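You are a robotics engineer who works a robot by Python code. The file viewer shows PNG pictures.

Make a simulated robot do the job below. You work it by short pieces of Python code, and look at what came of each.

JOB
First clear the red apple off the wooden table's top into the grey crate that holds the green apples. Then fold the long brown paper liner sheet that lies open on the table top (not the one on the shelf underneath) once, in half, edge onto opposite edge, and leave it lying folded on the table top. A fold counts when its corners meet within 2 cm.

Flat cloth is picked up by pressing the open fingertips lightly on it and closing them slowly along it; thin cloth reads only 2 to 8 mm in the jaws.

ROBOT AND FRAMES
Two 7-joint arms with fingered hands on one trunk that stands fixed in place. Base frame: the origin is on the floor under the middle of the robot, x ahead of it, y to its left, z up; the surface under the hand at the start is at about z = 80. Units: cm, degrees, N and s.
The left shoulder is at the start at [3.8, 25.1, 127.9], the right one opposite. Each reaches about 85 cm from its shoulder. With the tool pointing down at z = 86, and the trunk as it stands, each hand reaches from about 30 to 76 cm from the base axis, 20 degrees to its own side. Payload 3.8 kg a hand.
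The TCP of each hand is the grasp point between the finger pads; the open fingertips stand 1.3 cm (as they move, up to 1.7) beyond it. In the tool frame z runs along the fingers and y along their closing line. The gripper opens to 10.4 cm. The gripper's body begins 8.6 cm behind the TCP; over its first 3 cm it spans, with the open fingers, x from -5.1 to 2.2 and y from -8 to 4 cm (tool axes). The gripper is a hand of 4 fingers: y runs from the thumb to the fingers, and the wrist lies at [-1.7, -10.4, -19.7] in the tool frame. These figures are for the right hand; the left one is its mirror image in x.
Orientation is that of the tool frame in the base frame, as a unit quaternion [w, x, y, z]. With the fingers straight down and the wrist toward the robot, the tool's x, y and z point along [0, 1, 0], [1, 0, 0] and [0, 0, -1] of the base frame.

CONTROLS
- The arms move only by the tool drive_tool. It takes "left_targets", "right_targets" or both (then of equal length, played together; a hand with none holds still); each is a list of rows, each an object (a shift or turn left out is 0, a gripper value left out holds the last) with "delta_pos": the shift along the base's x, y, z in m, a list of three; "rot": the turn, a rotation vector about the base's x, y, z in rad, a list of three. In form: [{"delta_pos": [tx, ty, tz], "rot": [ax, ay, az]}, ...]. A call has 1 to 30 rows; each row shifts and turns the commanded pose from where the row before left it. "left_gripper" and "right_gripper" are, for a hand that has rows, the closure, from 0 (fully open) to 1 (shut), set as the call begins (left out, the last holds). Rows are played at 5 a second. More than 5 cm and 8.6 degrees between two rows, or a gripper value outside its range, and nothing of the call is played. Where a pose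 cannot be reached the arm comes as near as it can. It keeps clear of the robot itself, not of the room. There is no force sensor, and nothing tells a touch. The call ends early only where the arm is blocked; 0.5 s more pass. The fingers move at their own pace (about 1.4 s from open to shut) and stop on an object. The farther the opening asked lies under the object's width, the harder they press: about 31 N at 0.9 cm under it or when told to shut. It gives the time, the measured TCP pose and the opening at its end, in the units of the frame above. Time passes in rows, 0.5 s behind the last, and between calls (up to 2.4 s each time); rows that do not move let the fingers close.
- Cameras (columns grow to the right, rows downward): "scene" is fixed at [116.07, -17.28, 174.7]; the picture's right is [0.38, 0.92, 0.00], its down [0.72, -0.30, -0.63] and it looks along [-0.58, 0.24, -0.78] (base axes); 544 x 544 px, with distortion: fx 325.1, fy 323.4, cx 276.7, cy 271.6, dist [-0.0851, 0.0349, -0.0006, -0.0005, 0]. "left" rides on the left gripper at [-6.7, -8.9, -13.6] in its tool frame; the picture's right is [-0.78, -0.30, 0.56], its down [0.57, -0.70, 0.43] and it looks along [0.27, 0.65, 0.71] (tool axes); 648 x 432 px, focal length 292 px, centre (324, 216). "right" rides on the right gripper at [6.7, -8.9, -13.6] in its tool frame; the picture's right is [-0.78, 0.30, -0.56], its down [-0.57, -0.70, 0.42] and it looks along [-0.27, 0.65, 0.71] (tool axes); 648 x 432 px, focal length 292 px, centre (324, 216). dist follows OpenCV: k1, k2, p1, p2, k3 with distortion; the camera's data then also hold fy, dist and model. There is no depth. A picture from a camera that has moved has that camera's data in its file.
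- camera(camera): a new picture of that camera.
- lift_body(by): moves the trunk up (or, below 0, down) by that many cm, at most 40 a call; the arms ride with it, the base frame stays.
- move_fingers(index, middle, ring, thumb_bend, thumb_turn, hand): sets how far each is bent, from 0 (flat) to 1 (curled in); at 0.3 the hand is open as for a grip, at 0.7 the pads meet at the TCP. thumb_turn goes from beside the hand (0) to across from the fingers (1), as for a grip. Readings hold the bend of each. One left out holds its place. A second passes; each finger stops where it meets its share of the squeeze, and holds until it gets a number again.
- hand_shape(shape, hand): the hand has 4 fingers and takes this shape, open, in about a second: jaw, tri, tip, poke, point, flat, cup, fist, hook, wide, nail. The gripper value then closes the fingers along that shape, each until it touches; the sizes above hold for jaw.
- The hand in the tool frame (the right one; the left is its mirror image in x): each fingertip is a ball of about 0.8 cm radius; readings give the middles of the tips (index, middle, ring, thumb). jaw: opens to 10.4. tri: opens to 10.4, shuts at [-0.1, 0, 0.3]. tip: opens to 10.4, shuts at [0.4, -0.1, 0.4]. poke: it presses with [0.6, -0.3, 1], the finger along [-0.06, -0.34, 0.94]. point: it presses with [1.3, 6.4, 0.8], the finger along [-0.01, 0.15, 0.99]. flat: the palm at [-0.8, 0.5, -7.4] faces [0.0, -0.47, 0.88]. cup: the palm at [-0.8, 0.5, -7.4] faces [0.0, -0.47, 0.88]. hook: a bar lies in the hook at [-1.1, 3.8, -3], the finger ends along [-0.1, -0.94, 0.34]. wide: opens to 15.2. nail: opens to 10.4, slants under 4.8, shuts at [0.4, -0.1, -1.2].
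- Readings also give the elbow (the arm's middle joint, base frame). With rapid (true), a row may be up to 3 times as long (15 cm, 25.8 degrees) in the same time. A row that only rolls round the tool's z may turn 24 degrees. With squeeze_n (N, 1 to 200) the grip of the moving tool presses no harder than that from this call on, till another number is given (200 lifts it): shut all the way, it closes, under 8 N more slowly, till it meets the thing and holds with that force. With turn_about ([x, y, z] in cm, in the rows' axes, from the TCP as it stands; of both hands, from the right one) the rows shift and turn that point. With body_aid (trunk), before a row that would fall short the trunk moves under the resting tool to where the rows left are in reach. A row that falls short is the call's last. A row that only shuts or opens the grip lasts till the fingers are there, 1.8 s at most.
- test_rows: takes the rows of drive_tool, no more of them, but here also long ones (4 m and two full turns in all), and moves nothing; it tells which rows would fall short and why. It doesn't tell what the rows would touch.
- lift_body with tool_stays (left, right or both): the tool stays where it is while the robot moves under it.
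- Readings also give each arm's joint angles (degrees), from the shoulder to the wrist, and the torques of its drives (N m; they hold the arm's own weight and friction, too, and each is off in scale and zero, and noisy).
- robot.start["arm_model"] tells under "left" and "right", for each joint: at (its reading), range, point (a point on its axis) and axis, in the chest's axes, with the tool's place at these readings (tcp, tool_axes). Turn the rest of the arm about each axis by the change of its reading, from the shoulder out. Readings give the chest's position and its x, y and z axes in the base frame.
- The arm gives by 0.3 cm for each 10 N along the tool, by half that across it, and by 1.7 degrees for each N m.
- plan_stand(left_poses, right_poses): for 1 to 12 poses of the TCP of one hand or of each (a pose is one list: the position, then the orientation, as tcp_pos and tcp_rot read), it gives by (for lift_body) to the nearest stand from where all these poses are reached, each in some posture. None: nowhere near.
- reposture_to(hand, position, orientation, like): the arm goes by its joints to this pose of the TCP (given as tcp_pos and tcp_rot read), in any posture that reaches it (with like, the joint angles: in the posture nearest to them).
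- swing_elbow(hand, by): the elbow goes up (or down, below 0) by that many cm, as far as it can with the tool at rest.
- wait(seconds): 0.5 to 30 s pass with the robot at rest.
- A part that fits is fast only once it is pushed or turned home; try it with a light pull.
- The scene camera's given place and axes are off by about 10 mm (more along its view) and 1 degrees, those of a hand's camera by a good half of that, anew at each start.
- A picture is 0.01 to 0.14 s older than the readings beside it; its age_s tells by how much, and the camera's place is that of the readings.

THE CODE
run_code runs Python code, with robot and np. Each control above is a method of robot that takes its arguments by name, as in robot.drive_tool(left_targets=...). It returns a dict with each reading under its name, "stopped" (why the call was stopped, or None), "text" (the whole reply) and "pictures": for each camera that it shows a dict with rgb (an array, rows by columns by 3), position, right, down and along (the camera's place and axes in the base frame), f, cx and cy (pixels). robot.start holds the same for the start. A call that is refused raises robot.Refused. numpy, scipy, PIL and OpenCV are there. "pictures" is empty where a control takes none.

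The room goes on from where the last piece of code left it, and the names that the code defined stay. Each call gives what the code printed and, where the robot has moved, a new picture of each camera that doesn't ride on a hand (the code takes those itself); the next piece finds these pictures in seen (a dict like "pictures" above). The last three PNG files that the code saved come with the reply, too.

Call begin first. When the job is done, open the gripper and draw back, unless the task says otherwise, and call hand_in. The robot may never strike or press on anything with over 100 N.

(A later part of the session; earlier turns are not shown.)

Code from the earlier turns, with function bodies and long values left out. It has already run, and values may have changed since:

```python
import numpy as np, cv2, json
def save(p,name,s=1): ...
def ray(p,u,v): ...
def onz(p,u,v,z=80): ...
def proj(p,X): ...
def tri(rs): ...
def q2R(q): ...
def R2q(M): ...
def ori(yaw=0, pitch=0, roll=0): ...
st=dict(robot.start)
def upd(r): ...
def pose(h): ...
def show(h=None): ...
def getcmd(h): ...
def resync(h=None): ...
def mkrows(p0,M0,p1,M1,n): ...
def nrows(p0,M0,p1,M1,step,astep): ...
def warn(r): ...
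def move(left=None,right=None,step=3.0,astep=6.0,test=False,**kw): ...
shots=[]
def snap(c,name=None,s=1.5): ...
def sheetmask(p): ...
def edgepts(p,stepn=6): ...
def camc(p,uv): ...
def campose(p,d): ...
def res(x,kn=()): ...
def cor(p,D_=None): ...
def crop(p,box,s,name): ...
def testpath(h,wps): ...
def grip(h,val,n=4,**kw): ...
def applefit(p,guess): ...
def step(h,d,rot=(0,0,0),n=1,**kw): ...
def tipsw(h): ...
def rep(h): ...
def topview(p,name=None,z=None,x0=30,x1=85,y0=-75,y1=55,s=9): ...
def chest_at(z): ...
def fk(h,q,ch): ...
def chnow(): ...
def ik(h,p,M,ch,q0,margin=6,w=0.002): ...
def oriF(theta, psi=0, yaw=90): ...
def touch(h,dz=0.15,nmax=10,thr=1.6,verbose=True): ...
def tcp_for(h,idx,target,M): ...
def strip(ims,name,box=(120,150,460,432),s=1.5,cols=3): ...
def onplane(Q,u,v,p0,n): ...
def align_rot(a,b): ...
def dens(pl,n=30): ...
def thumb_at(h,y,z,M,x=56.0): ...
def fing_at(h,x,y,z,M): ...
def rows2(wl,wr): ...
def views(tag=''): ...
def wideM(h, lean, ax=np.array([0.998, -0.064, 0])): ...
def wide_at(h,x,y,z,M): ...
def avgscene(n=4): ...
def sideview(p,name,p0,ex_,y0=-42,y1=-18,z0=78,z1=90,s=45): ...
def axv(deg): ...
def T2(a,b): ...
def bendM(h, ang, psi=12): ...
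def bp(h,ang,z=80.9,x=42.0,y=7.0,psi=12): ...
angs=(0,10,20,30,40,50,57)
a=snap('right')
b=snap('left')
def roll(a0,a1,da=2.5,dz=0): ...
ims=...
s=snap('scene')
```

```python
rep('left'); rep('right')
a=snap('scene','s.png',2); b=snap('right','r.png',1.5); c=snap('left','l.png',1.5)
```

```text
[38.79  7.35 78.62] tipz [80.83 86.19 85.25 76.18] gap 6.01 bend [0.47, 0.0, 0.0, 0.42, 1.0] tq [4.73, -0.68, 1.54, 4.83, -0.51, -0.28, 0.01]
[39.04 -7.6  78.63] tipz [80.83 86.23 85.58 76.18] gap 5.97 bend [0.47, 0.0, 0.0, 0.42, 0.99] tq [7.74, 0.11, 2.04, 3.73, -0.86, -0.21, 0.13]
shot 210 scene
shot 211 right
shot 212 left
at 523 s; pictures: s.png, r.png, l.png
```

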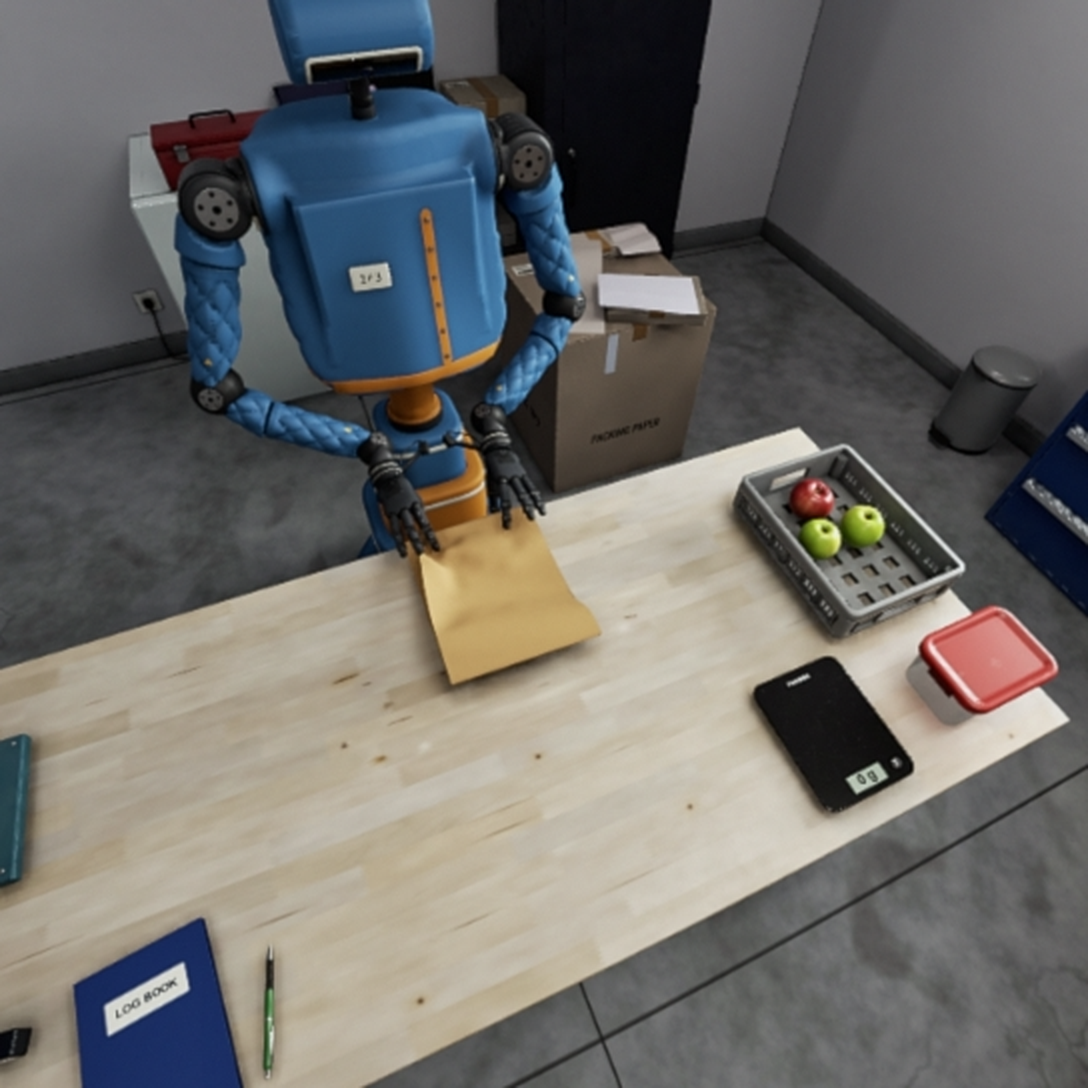

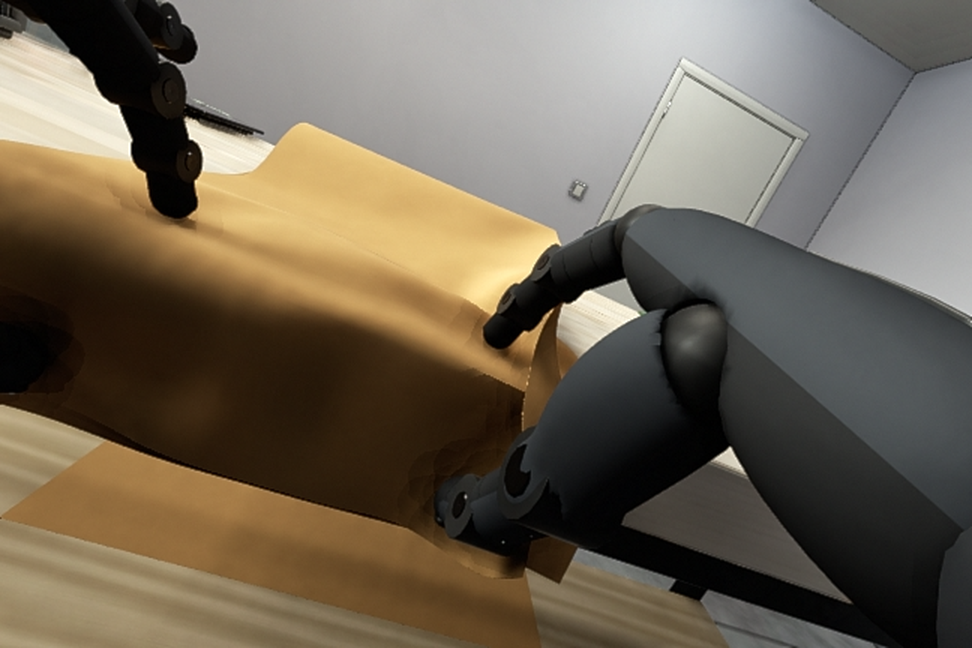

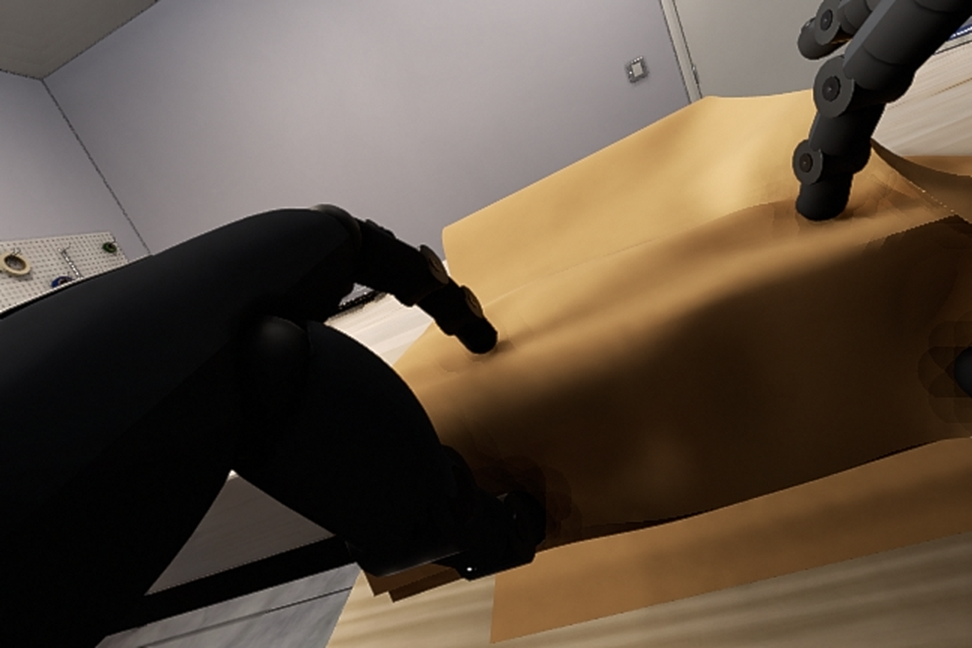

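```python
roll(38,15)
a=snap('right');b=snap('left')
roll(15,-8)
c=snap('right');d=snap('left')
strip([b['rgb'],a['rgb'],d['rgb'],c['rgb']],'w.png',box=(0,0,648,432),s=1.2,cols=2)
s=snap('scene');crop(s,(170,200,350,380),5,'s.png')
```

```text
left [[42.06, 7.04, 80.8], [34.8, 6.97, 78.81]] [4.96, 0.26, 1.79, 5.41, -0.33, 0.19, -0.03]
right [[42.01, -7.07, 80.81], [34.79, -7.1, 78.77]] [10.09, 1.39, 2.81, 4.67, -0.6, 0.24, 0.06]
shot 213 right
shot 214 left
left [[42.17, 6.73, 81.02], [34.59, 6.74, 81.94]] [5.72, 0.3, 1.84, 4.44, 0.06, 0.07, -0.03]
right [[42.14, -7.05, 81.13], [34.7, -7.06, 82.05]] [11.42, 1.13, 2.5, 2.81, 0.1, 0.08, -0.03]
shot 215 right
shot 216 left
shot 217 scene
at 528 s; pictures: scene, w.png, s.png
```

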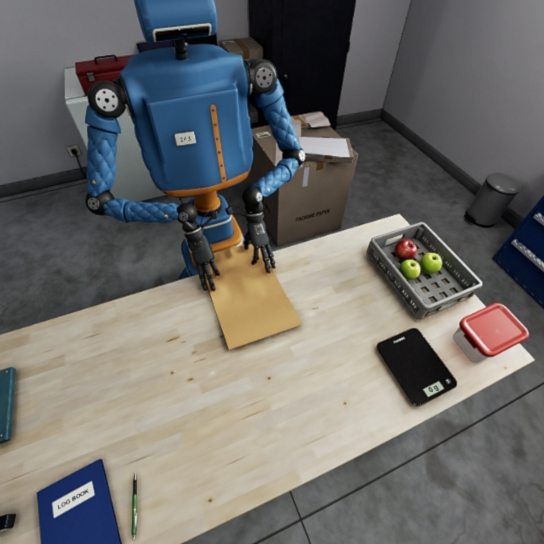

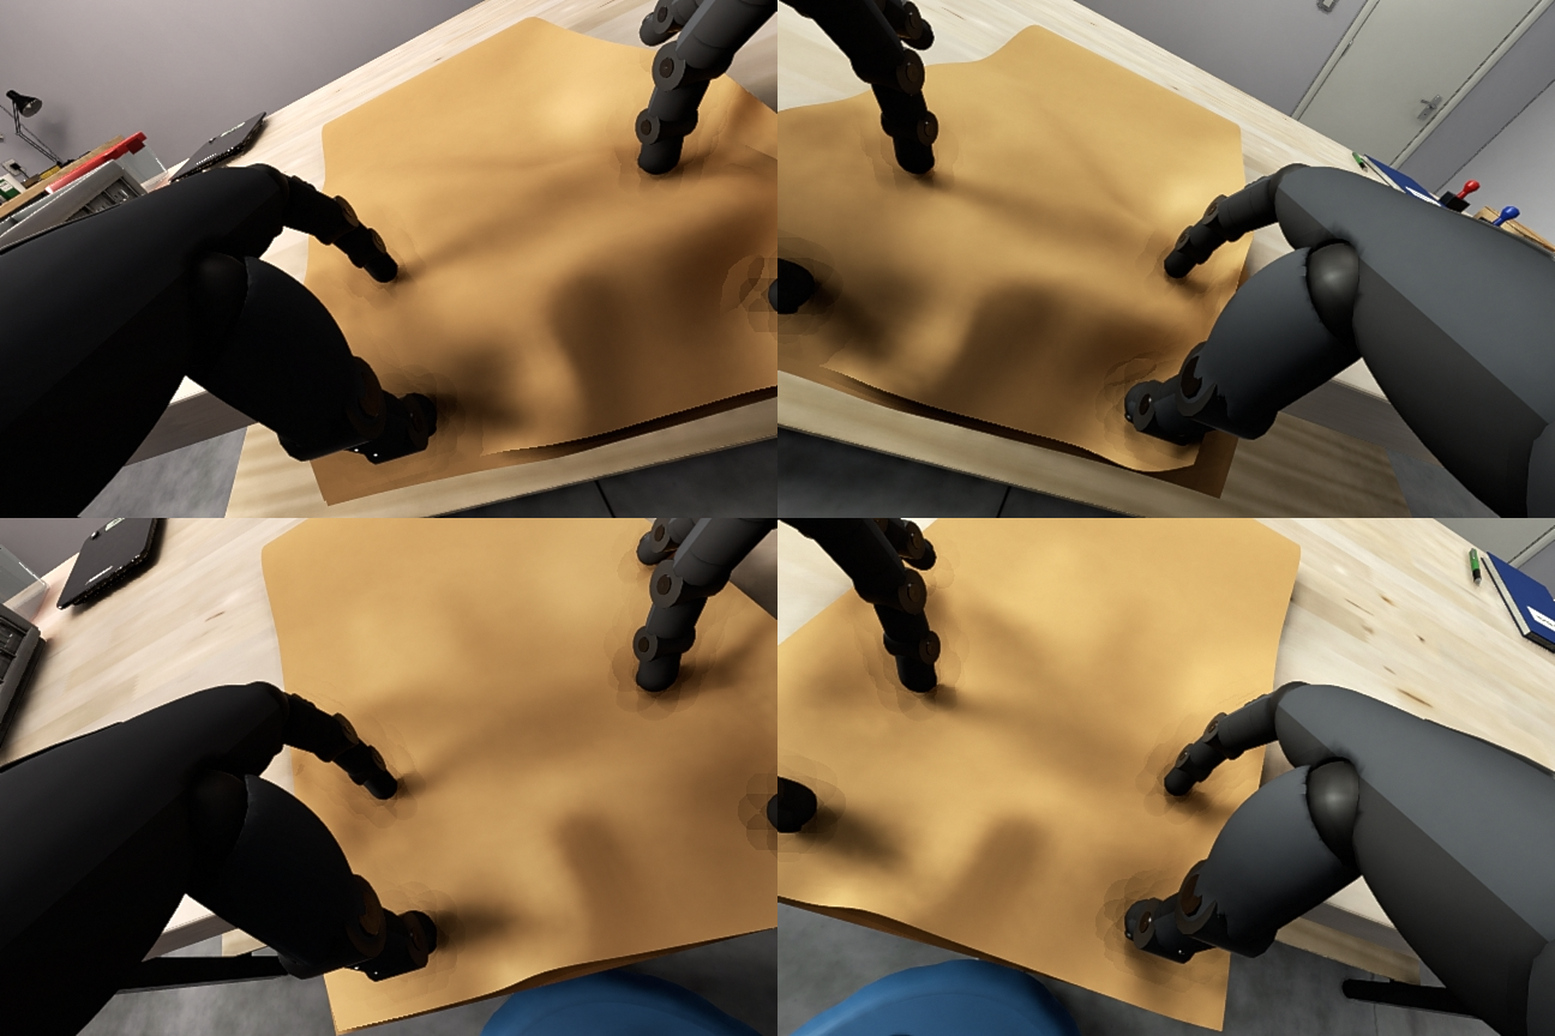

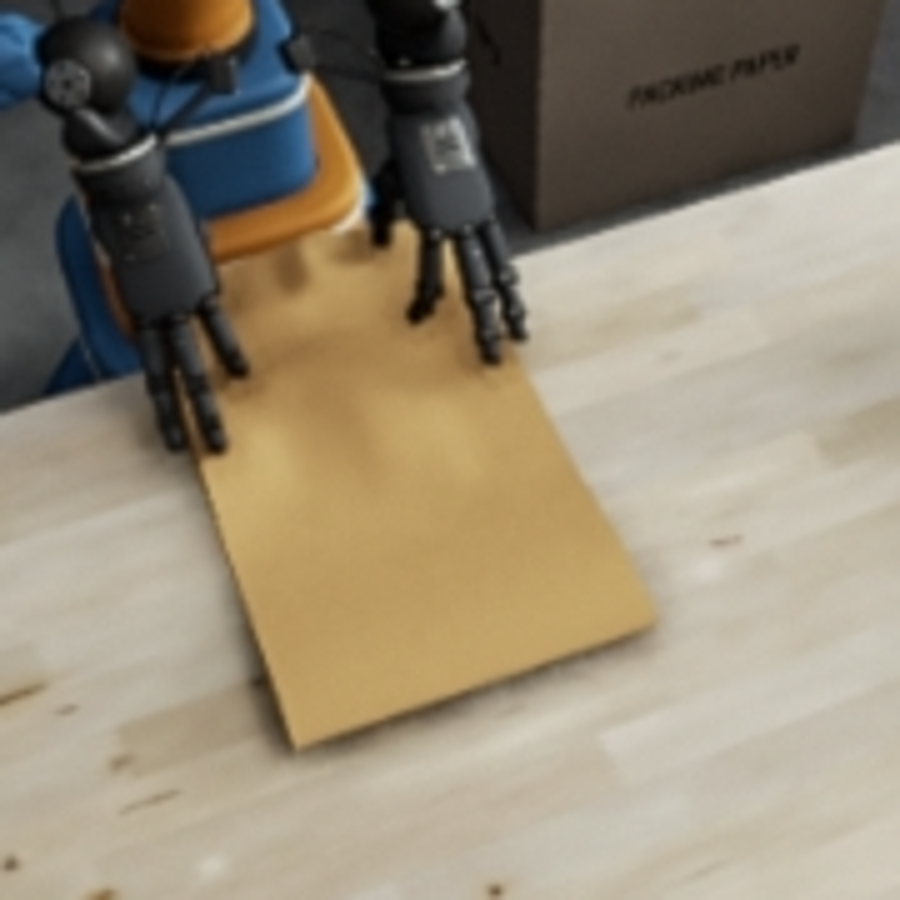

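```python
pl,Ml=pose('left');pr,Mr=pose('right')
move(left=(pl+[0,0,2],Ml),right=(pr+[0,0,2],Mr),step=0.5)
move(left=(pl+[0,0,9],Ml),right=(pr+[0,0,9],Mr),step=1.5)
show()
c=snap('right');d=snap('left')
strip([d['rgb'],c['rgb']],'w.png',box=(0,0,648,432),s=1.2,cols=2)
s=snap('scene');crop(s,(170,200,350,380),5,'s.png')
```

```text
! left joints allow a turn about the tool's z of: [70.0, -60.0]
  ! right joints allow a turn about the tool's z of: [60.0, -70.0]
left at [38.17  7.46 83.46] err [-0.1   0.17 -0.22] ang 0.4 gap 5.96
right at [38.33 -7.62 83.52] err [-0.07 -0.02 -0.28] ang 0.4 gap 5.98
  ! left joints allow a turn about the tool's z of: [250.0, -40.0]
  ! right joints allow a turn about the tool's z of: [40.0, -250.0]
left at [38.3   7.25 90.58] err [ 0.03 -0.04 -0.1 ] ang 0.4 gap 5.96
right at [38.48 -7.61 90.9 ] err [ 0.08 -0.01  0.1 ] ang 0.3 gap 6.0
left [38.3, 7.25, 90.58] [0.025, 0.646, 0.754, -0.118] gap 5.96 elb [14.78, 36.13, 103.6] q [20.5, 24.3, -51.9, 119.9, 8.0, -89.6, 69.7]
right [38.48, -7.61, 90.9] [-0.116, 0.754, 0.646, 0.028] gap 6.0 elb [17.79, -38.81, 106.38] q [28.9, 29.9, -61.5, 120.5, 12.6, -87.8, 79.5]
t 530.7 chest [1.4, -0.06, 131.62] [0.9994, 0.0, -0.0357]
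shot 218 right
shot 219 left
shot 220 scene
at 531 s; pictures: scene, w.png, s.png
```

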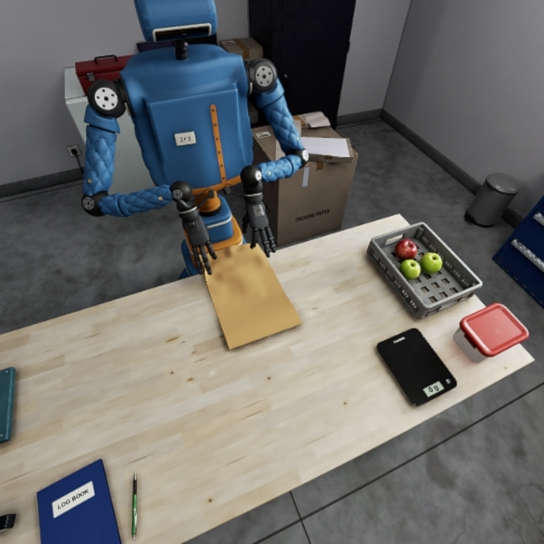

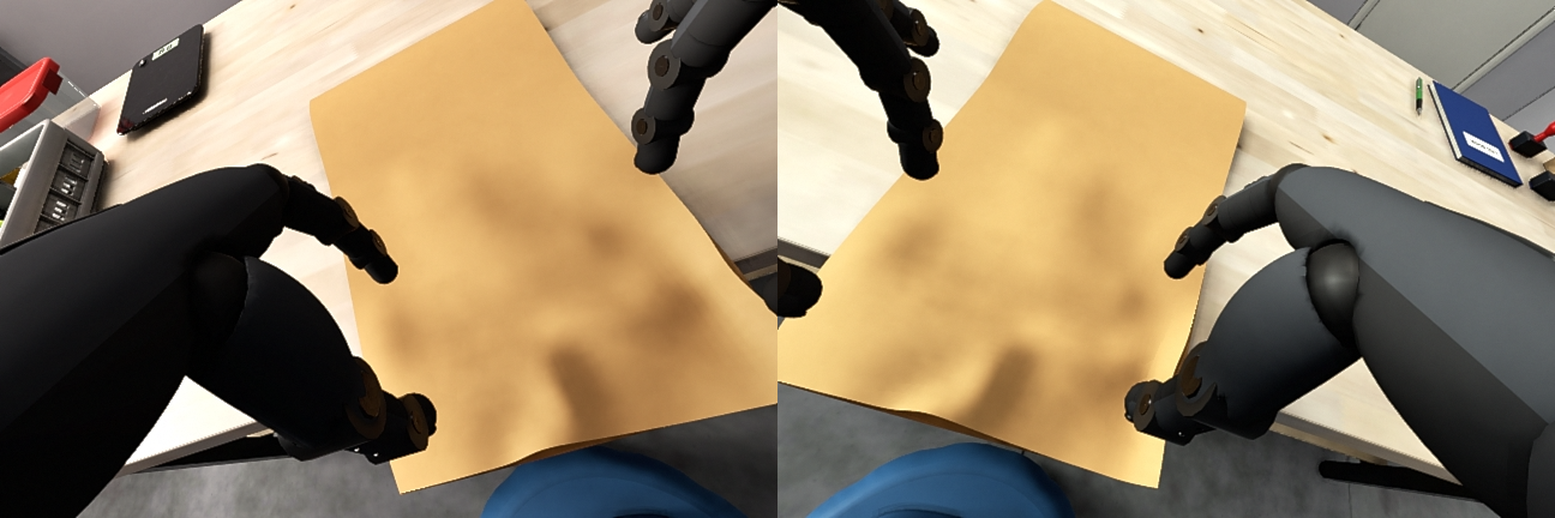

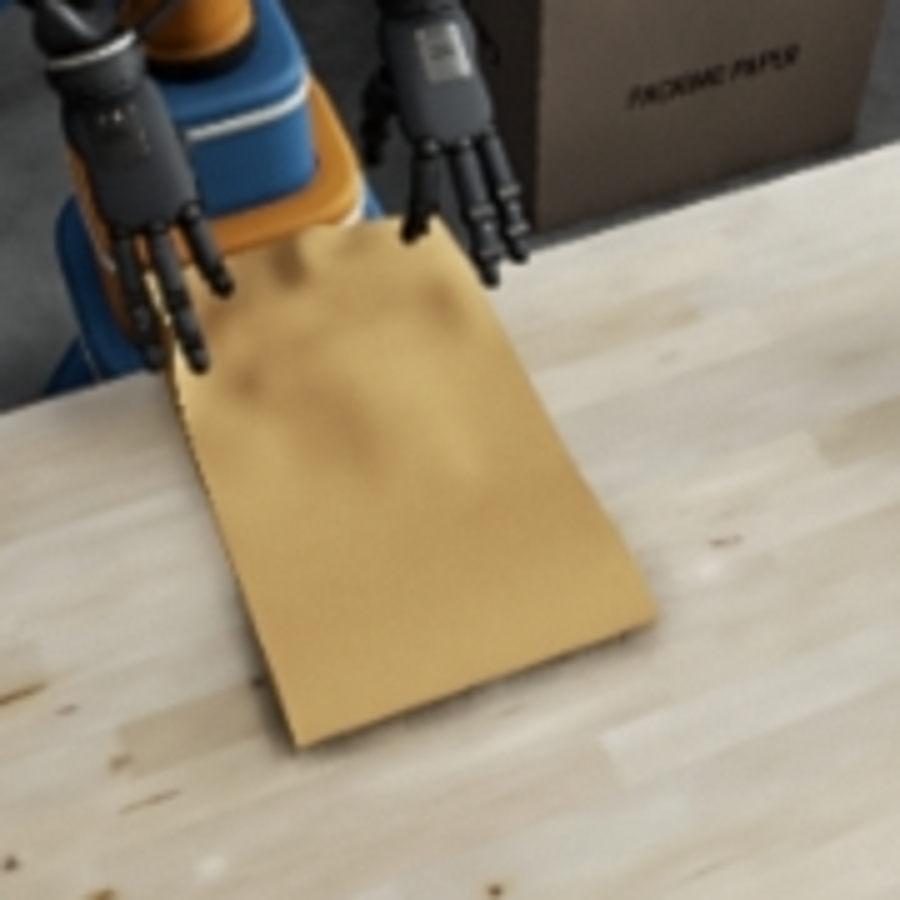

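```python
testpath('right',[([38,-27,93],pose('right')[1]),([38,-27,93],ori(62,22)),([38,-27,88],ori(62,30))])
testpath('left',[([38,27,93],pose('left')[1]),([38,27,93],ori(-62,22)),([38,27,88],ori(-62,30))])
```

```text
every row is in reach
right fingertips at the last pose, as now bent (base frame): [[38.7, -23.6, 89.4], [42.9, -20.3, 94.9], [44.9, -22.4, 95.1], [36.5, -29.8, 85.8]]
every row is in reach
left fingertips at the last pose, as now bent (base frame): [[38.7, 23.6, 89.6], [42.8, 20.3, 95.2], [44.8, 22.4, 95.1], [36.6, 29.6, 86.0]]
at 531 s; pictures: scene
```

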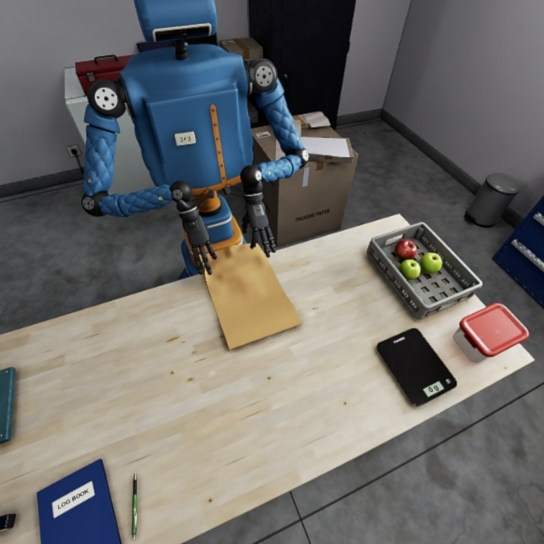

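```python
move(left=([38,27,93],None),right=([38,-27,93],None))
move(left=([38,27,93],ori(-62,22)),right=([38,-27,93],ori(62,22)))
move(left=([38,27,88],ori(-62,30)),right=([38,-27,88],ori(62,30)))
a=snap('right','r.png',1.5);b=snap('left','l.png',1.5);Qr=cor(a);Ql=cor(b)
print(Qr['position'],Ql['position'])
```

```text
! left joints allow a turn about the tool's z of: [230.0, -50.0]
  ! right joints allow a turn about the tool's z of: [110.0, -40.0]
left at [37.98 26.88 93.19] err [-0.02 -0.12  0.19] ang 0.2 gap 5.96
right at [ 37.88 -26.96  93.05] err [-0.12  0.04  0.05] ang 0.0 gap 6.0
  ! left joints allow a turn about the tool's z of: [160.0, -20.0]
  ! right joints allow a turn about the tool's z of: [20.0, -170.0]
left at [38.14 26.93 93.11] err [ 0.14 -0.07  0.11] ang 0.6 gap 5.96
right at [ 38.1  -27.01  93.01] err [ 0.1  -0.01  0.01] ang 0.5 gap 6.0
  ! left joints allow a turn about the tool's z of: [150.0, -80.0]
  ! right joints allow a turn about the tool's z of: [80.0, -150.0]
left at [37.96 27.12 88.02] err [-0.04  0.12  0.02] ang 0.3 gap 5.96
right at [ 37.93 -26.98  87.79] err [-0.07  0.02 -0.21] ang 0.4 gap 6.0
shot 221 right
shot 222 left
[ 25.15 -36.54  94.92] [25.91 35.86 95.2 ]
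at 538 s; pictures: scene, r.png, l.png
```

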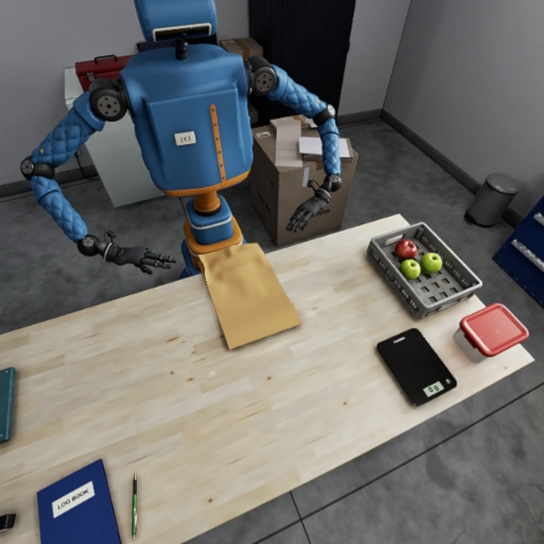

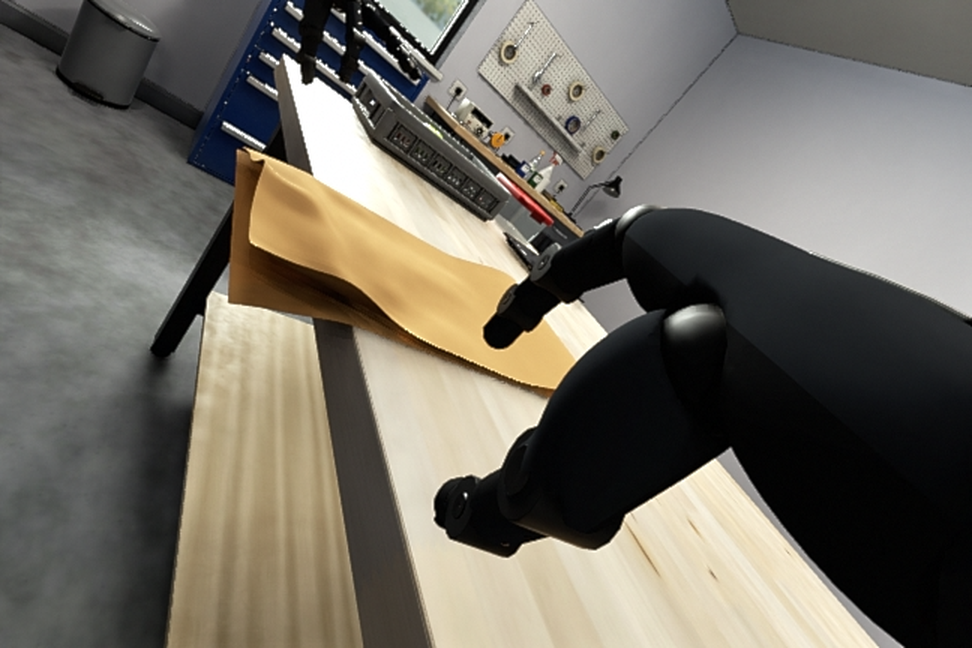

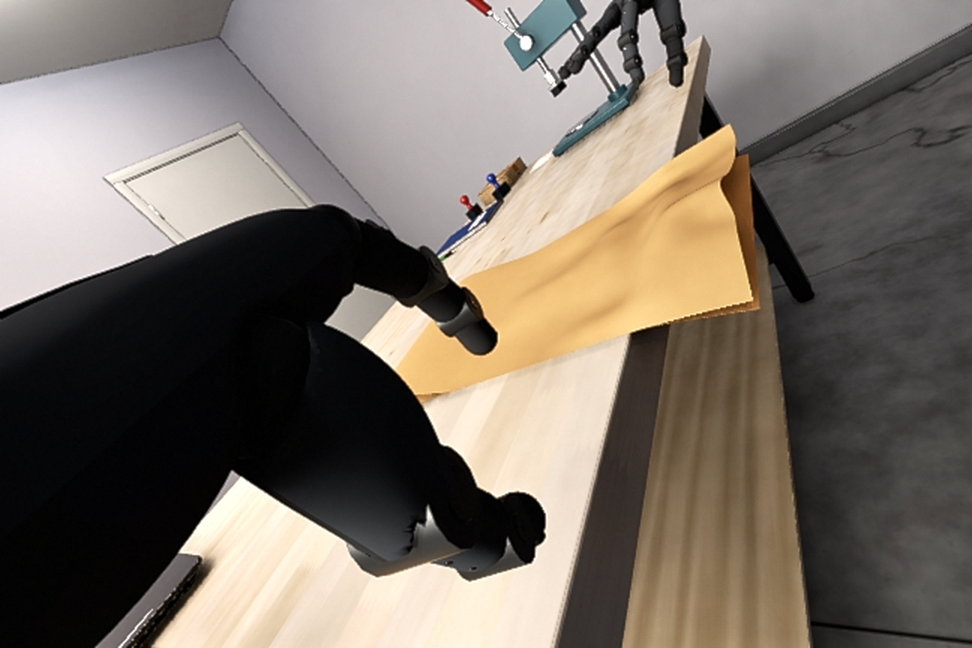

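```python
crop(shots[221],(140,80,390,280),4,'r.png');crop(shots[222],(270,70,520,280),4,'l.png')
print('RT',T2((251,244),(728,124)));print('RB',T2((229,303),(749,155)))
print('LT',T2((243,148),(753,301)));print('LB',T2((237,150),(759,309)))
print('C',T2((266,165),(722,178)))
```

```text
RT (array([ 31.53, -11.51,  82.12]), [0.31, 0.31])
RB (array([ 31.67, -12.46,  78.31]), [0.01, 0.01])
LT (array([31.93, 12.13, 79.05]), [0.08, 0.08])
LB (array([31.72, 12.38, 78.53]), [0.03, 0.03])
C (array([32.2 ,  0.88, 82.42]), [0.07, 0.07])
at 538 s; pictures: r.png, l.png
```

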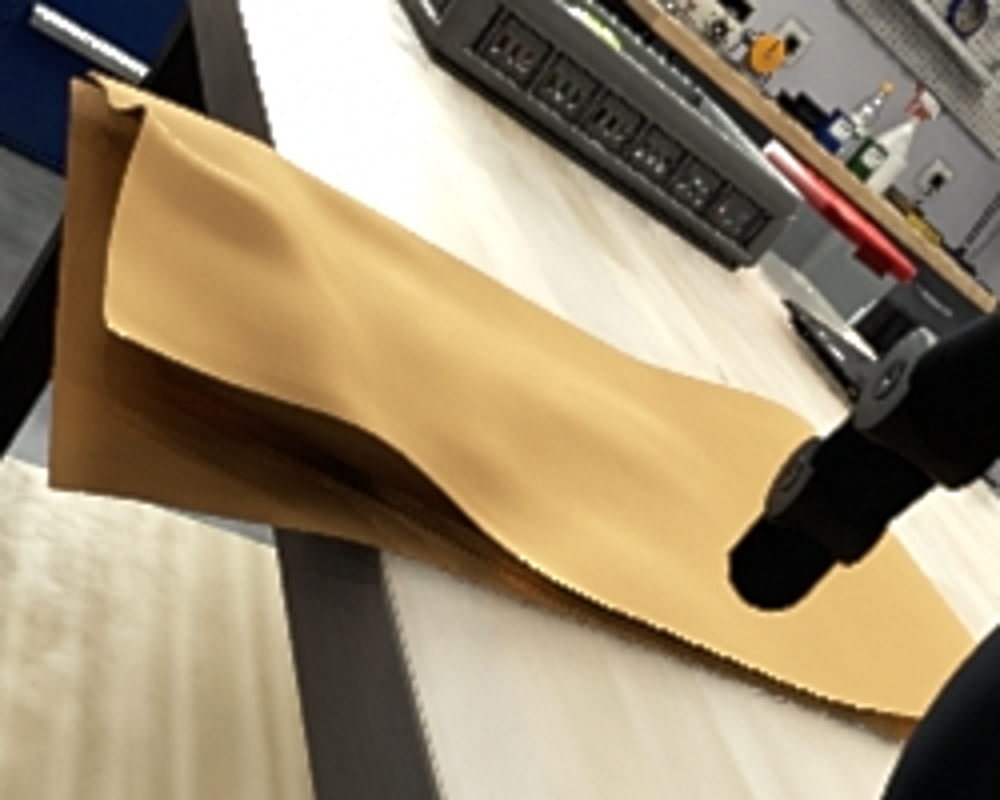

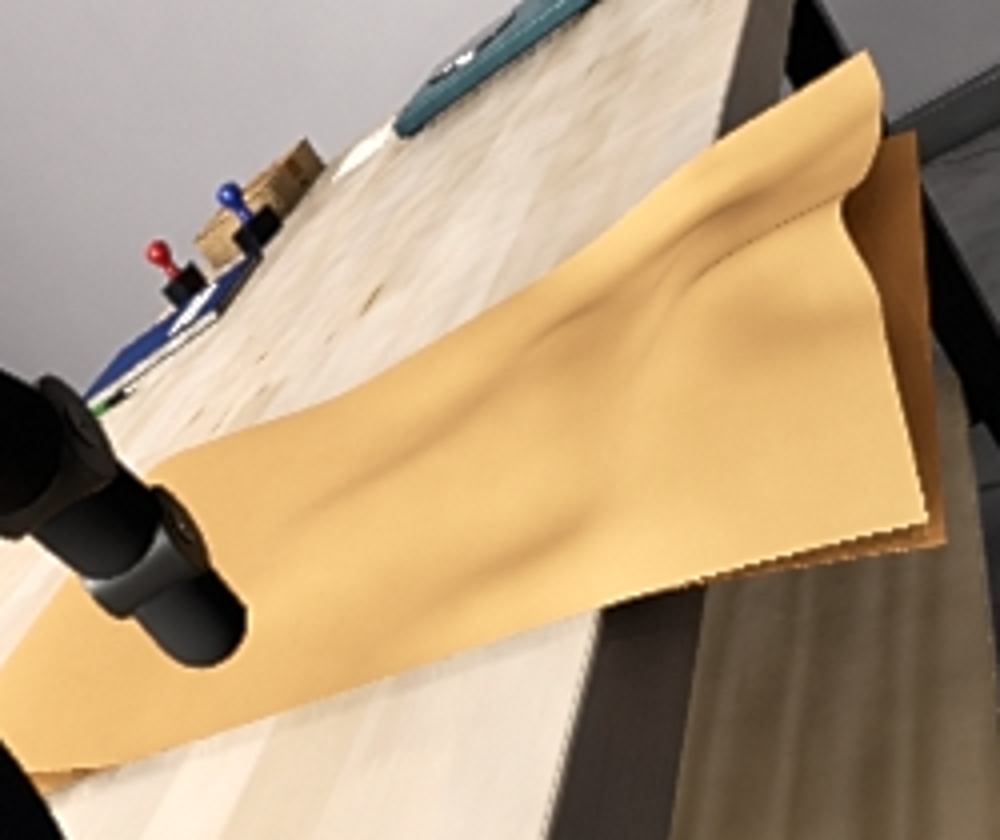

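```python
def cpx(u,v,box,s): return (box[0]+u/s,box[1]+v/s)
for uv in [(105,322),(160,350),(220,378),(290,403),(350,420),(400,450),(450,500),(520,560),(620,615),(750,670),(880,712)]:
    u,v=cpx(*uv,(140,80),4);o,d=ray(Qr,u,v)
    print(uv,[(o+d*(y-o[1])/d[1]).round(1).tolist() for y in (-11.3,-12.3)])
s=avgscene(6);crop(s,(185,225,285,305),10,'s.png')
```

```text
(105, 322) [[31.1, -11.3, 82.0], [30.9, -12.3, 82.5]]
(160, 350) [[32.4, -11.3, 81.9], [32.1, -12.3, 82.4]]
(220, 378) [[33.8, -11.3, 81.9], [33.4, -12.3, 82.4]]
(290, 403) [[35.4, -11.3, 82.0], [35.0, -12.3, 82.5]]
(350, 420) [[36.9, -11.3, 82.2], [36.4, -12.3, 82.7]]
(400, 450) [[38.5, -11.3, 82.0], [38.0, -12.3, 82.5]]
(450, 500) [[40.5, -11.3, 81.2], [39.9, -12.3, 81.8]]
(520, 560) [[43.6, -11.3, 80.3], [42.9, -12.3, 80.9]]
(620, 615) [[48.0, -11.3, 79.7], [47.1, -12.3, 80.3]]
(750, 670) [[54.4, -11.3, 79.5], [53.2, -12.3, 80.1]]
(880, 712) [[61.8, -11.3, 79.8], [60.3, -12.3, 80.4]]
at 538 s; pictures: s.png
```

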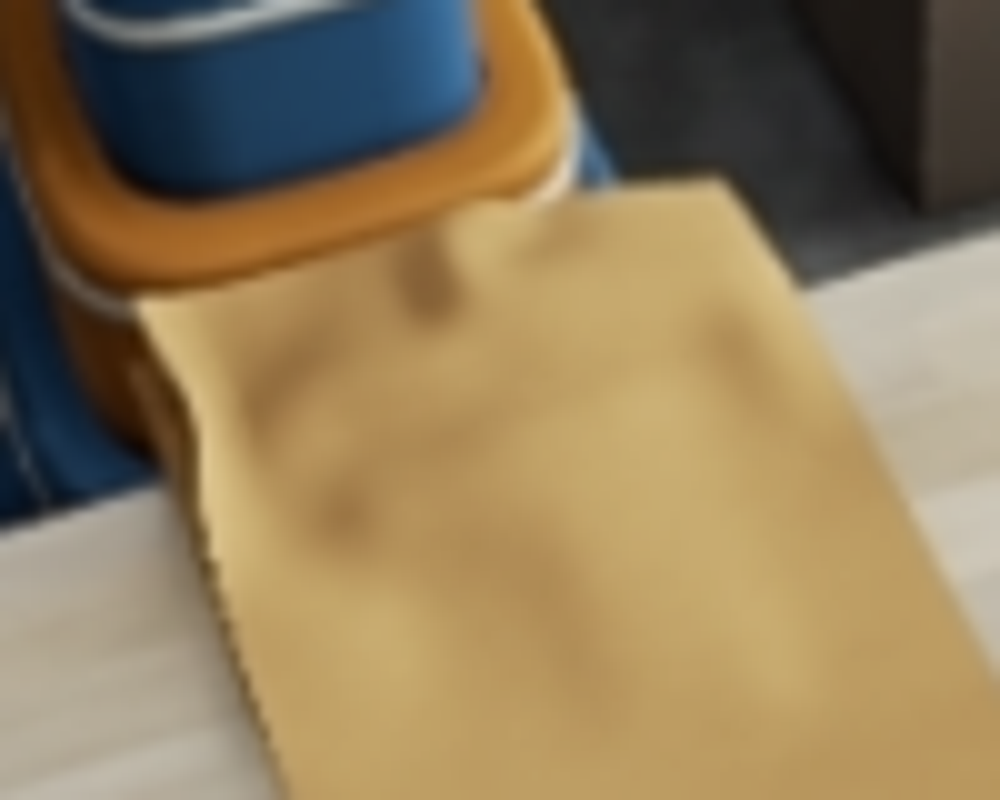

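```python
PY={'left':7.0,'right':7.5};PX={'left':42.0,'right':41.5};PSI={'left':12,'right':8};PZ={'left':80.95,'right':81.0}
def bq(h,a,dz=0): return bp(h,a,PZ[h]+dz,PX[h],PY[h],PSI[h])
def roll2(a0,a1,da=2.5,hands=('left','right')):
    n=int(np.ceil(abs(a1-a0)/da));A=np.linspace(a0,a1,n+1);T={}
    for h in hands:
        P_=[bq(h,a) for a in A];rows=[]
        for i in range(n): rows+=mkrows(*P_[i],*P_[i+1],1)
        T[h+'_targets']=rows
    r=upd(robot.drive_tool(**T))
    if 'reach' in r['text'] or r.get('stopped'): warn(r)
    for h in hands: print(h,tipsw(h)[[0,3]].round(2).tolist(),st[h+'_joint torques'])
move(left=([38,27,93],ori(-62,22)),right=([38,-27,93],ori(62,22)))
move(left=([38,20,93],bq('left',0)[1]),right=([38,-20,93],bq('right',0)[1]))
move(left=bq('left',0,5),right=bq('right',0,5))
for h in ('left','right'): print(tipsw(h))
c=snap('right');d=snap('left')
strip([d['rgb'],c['rgb']],'w.png',box=(0,0,648,432),s=1.2,cols=2)
```

```text
! left joints allow a turn about the tool's z of: [170.0, -20.0]
  ! right joints allow a turn about the tool's z of: [20.0, -170.0]
left at [38.08 26.98 93.01] err [ 0.08 -0.02  0.01] ang 0.2 gap 5.96
right at [ 37.99 -27.17  93.26] err [-0.01 -0.17  0.26] ang 0.5 gap 6.0
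  ! left joints allow a turn about the tool's z of: [250.0, -50.0]
  ! right joints allow a turn about the tool's z of: [60.0, -250.0]
left at [37.84 20.04 93.  ] err [-0.16  0.04  0.  ] ang 0.3 gap 5.96
right at [ 37.95 -19.77  92.96] err [-0.05  0.23 -0.04] ang 0.7 gap 6.0
  ! left joints allow a turn about the tool's z of: [260.0, -50.0]
  ! right joints allow a turn about the tool's z of: [50.0, -270.0]
left at [38.29  7.61 85.99] err [ 0.05  0.03 -0.16] ang 0.2 gap 5.96
right at [38.02 -8.13 86.14] err [ 0.22 -0.08 -0.11] ang 0.4 gap 6.0
[[42.05  7.03 85.78]
 [48.54 10.6  87.55]
 [47.3  13.27 87.34]
 [34.61  7.04 85.79]]
[[ 41.72  -7.59  85.88]
 [ 48.35 -11.07  87.76]
 [ 47.14 -13.85  88.08]
 [ 34.32  -7.57  85.9 ]]
shot 223 right
shot 224 left
at 544 s; pictures: scene, w.png
```

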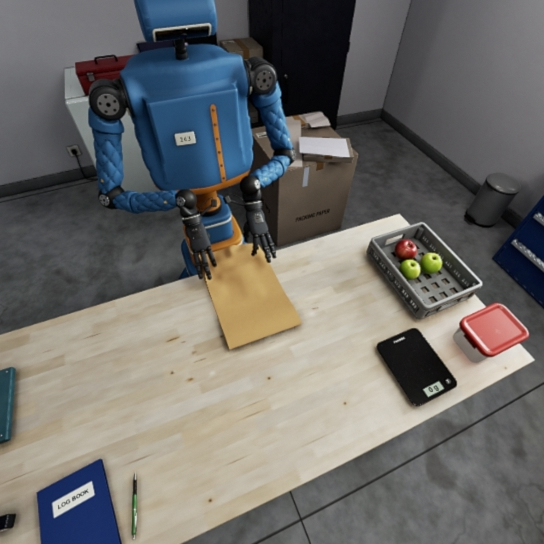

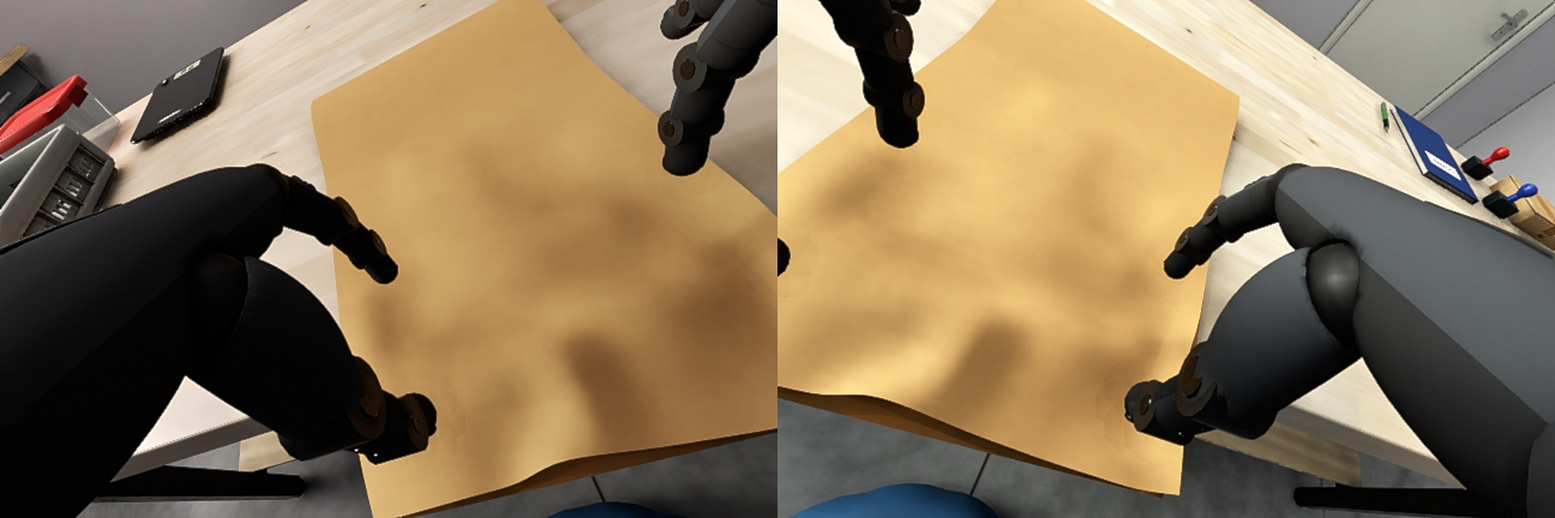

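```python
move(left=bq('left',0,1),step=1);move(left=bq('left',0,0),step=0.3)
PY['right']=9.0
move(right=bq('right',0,2.0),step=1)
PY['right']=10.9
move(right=bq('right',0,0.1),step=0.3)
for h in ('left','right'): print(tipsw(h)[[0,3]],st[h+'_joint torques'])
c=snap('right','r.png',1.5);d=snap('left','l.png',1.5)
```

```text
! left joints allow a turn about the tool's z of: [70.0, -40.0]
left at [38.27  7.53 82.32] err [ 0.03 -0.05  0.17] ang 0.3 gap 5.96
  ! left joints allow a turn about the tool's z of: [70.0, -40.0]
left at [38.22  7.51 81.19] err [-0.02 -0.07  0.04] ang 0.2 gap 5.94
  ! right joints allow a turn about the tool's z of: [60.0, -80.0]
right at [37.59 -9.63 83.23] err [-0.21 -0.08 -0.02] ang 0.3 gap 6.0
  ! right joints allow a turn about the tool's z of: [60.0, -70.0]
right at [ 37.76 -11.4   81.32] err [-0.04  0.05 -0.03] ang 0.3 gap 6.0
[[41.97  6.94 80.99]
 [34.53  6.95 80.96]] [5.48, -0.24, 1.78, 5.01, -0.4, 0.18, 0.02]
[[ 41.46 -10.86  81.09]
 [ 34.06 -10.84  81.06]] [9.19, 1.81, 2.46, 5.18, -0.56, 0.45, 0.08]
shot 225 right
shot 226 left
at 550 s; pictures: scene, r.png, l.png
```

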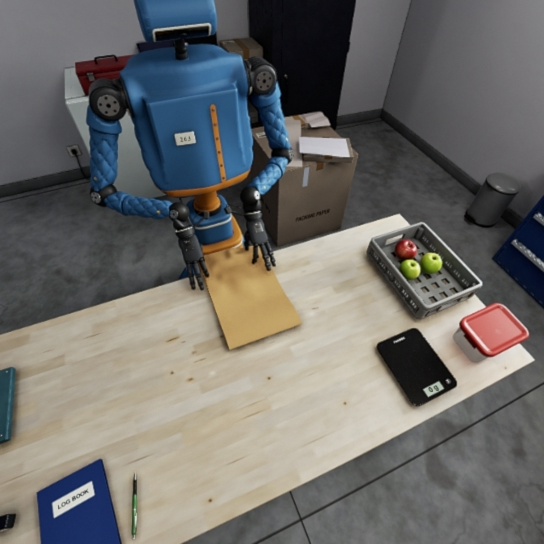

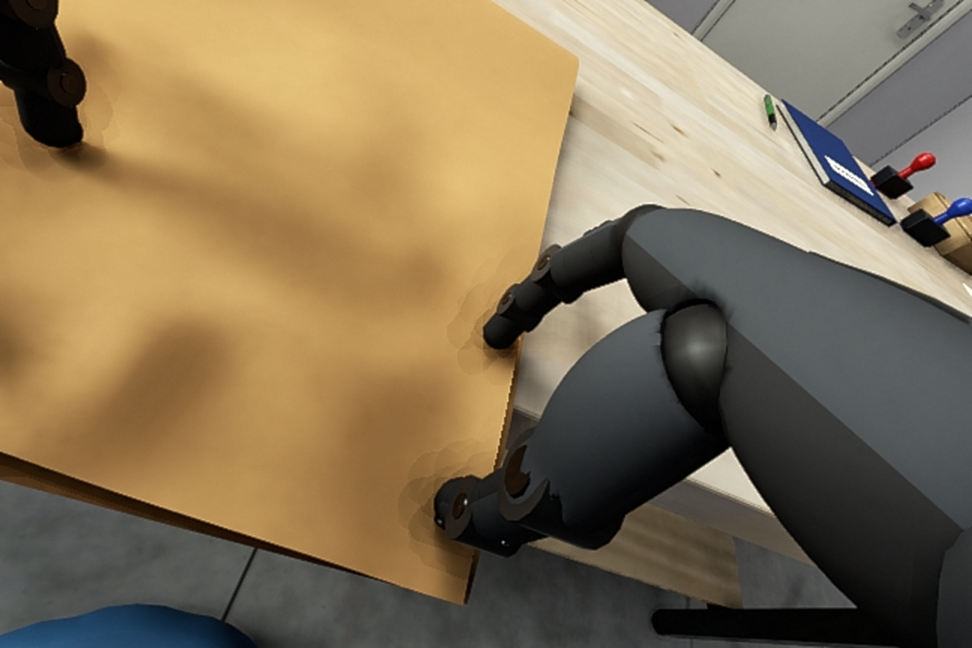

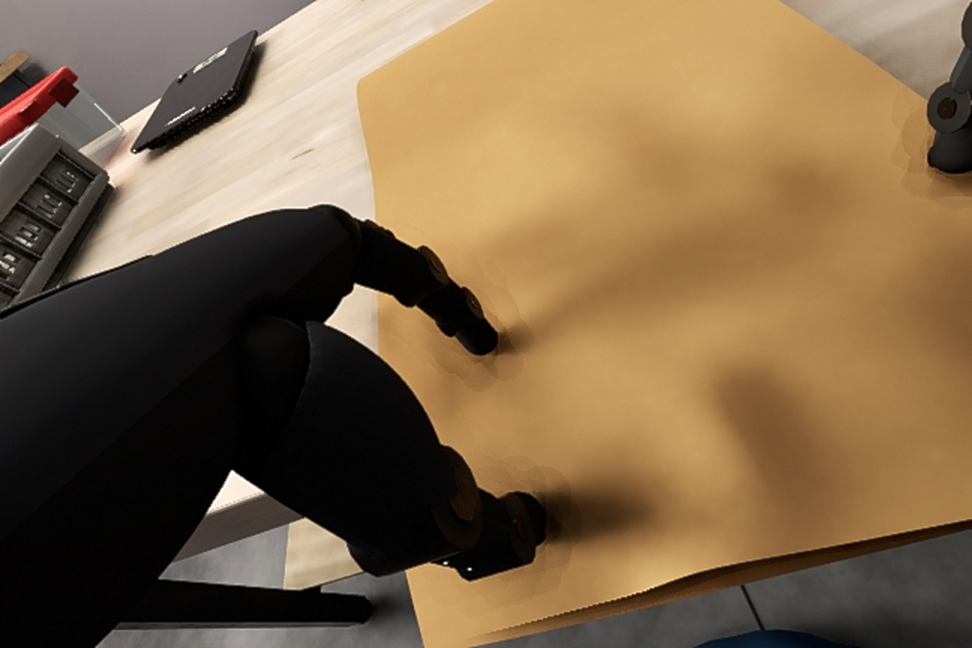

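```python
roll2(0,15);a=snap('right');b=snap('left')
roll2(15,28);c=snap('right');d=snap('left')
strip([b['rgb'],a['rgb'],d['rgb'],c['rgb']],'w.png',box=(0,0,648,432),s=1.2,cols=2)
```

```text
left [[41.91, 6.97, 80.82], [34.74, 6.96, 78.85]] [5.01, -1.3, 1.14, 6.0, -0.55, 0.43, 0.01]
right [[41.6, -10.8, 81.19], [34.45, -10.78, 79.28]] [7.38, 1.22, 1.95, 4.55, -0.6, 0.43, 0.13]
shot 227 right
shot 228 left
left [[41.83, 6.92, 80.81], [35.27, 6.91, 77.31]] [3.72, -1.12, 0.79, 5.79, -0.64, 0.13, 0.02]
right [[41.66, -10.83, 81.15], [35.11, -10.83, 77.69]] [6.15, 0.79, 1.56, 4.87, -0.86, 0.18, 0.21]
shot 229 right
shot 230 left
at 554 s; pictures: scene, w.png
```

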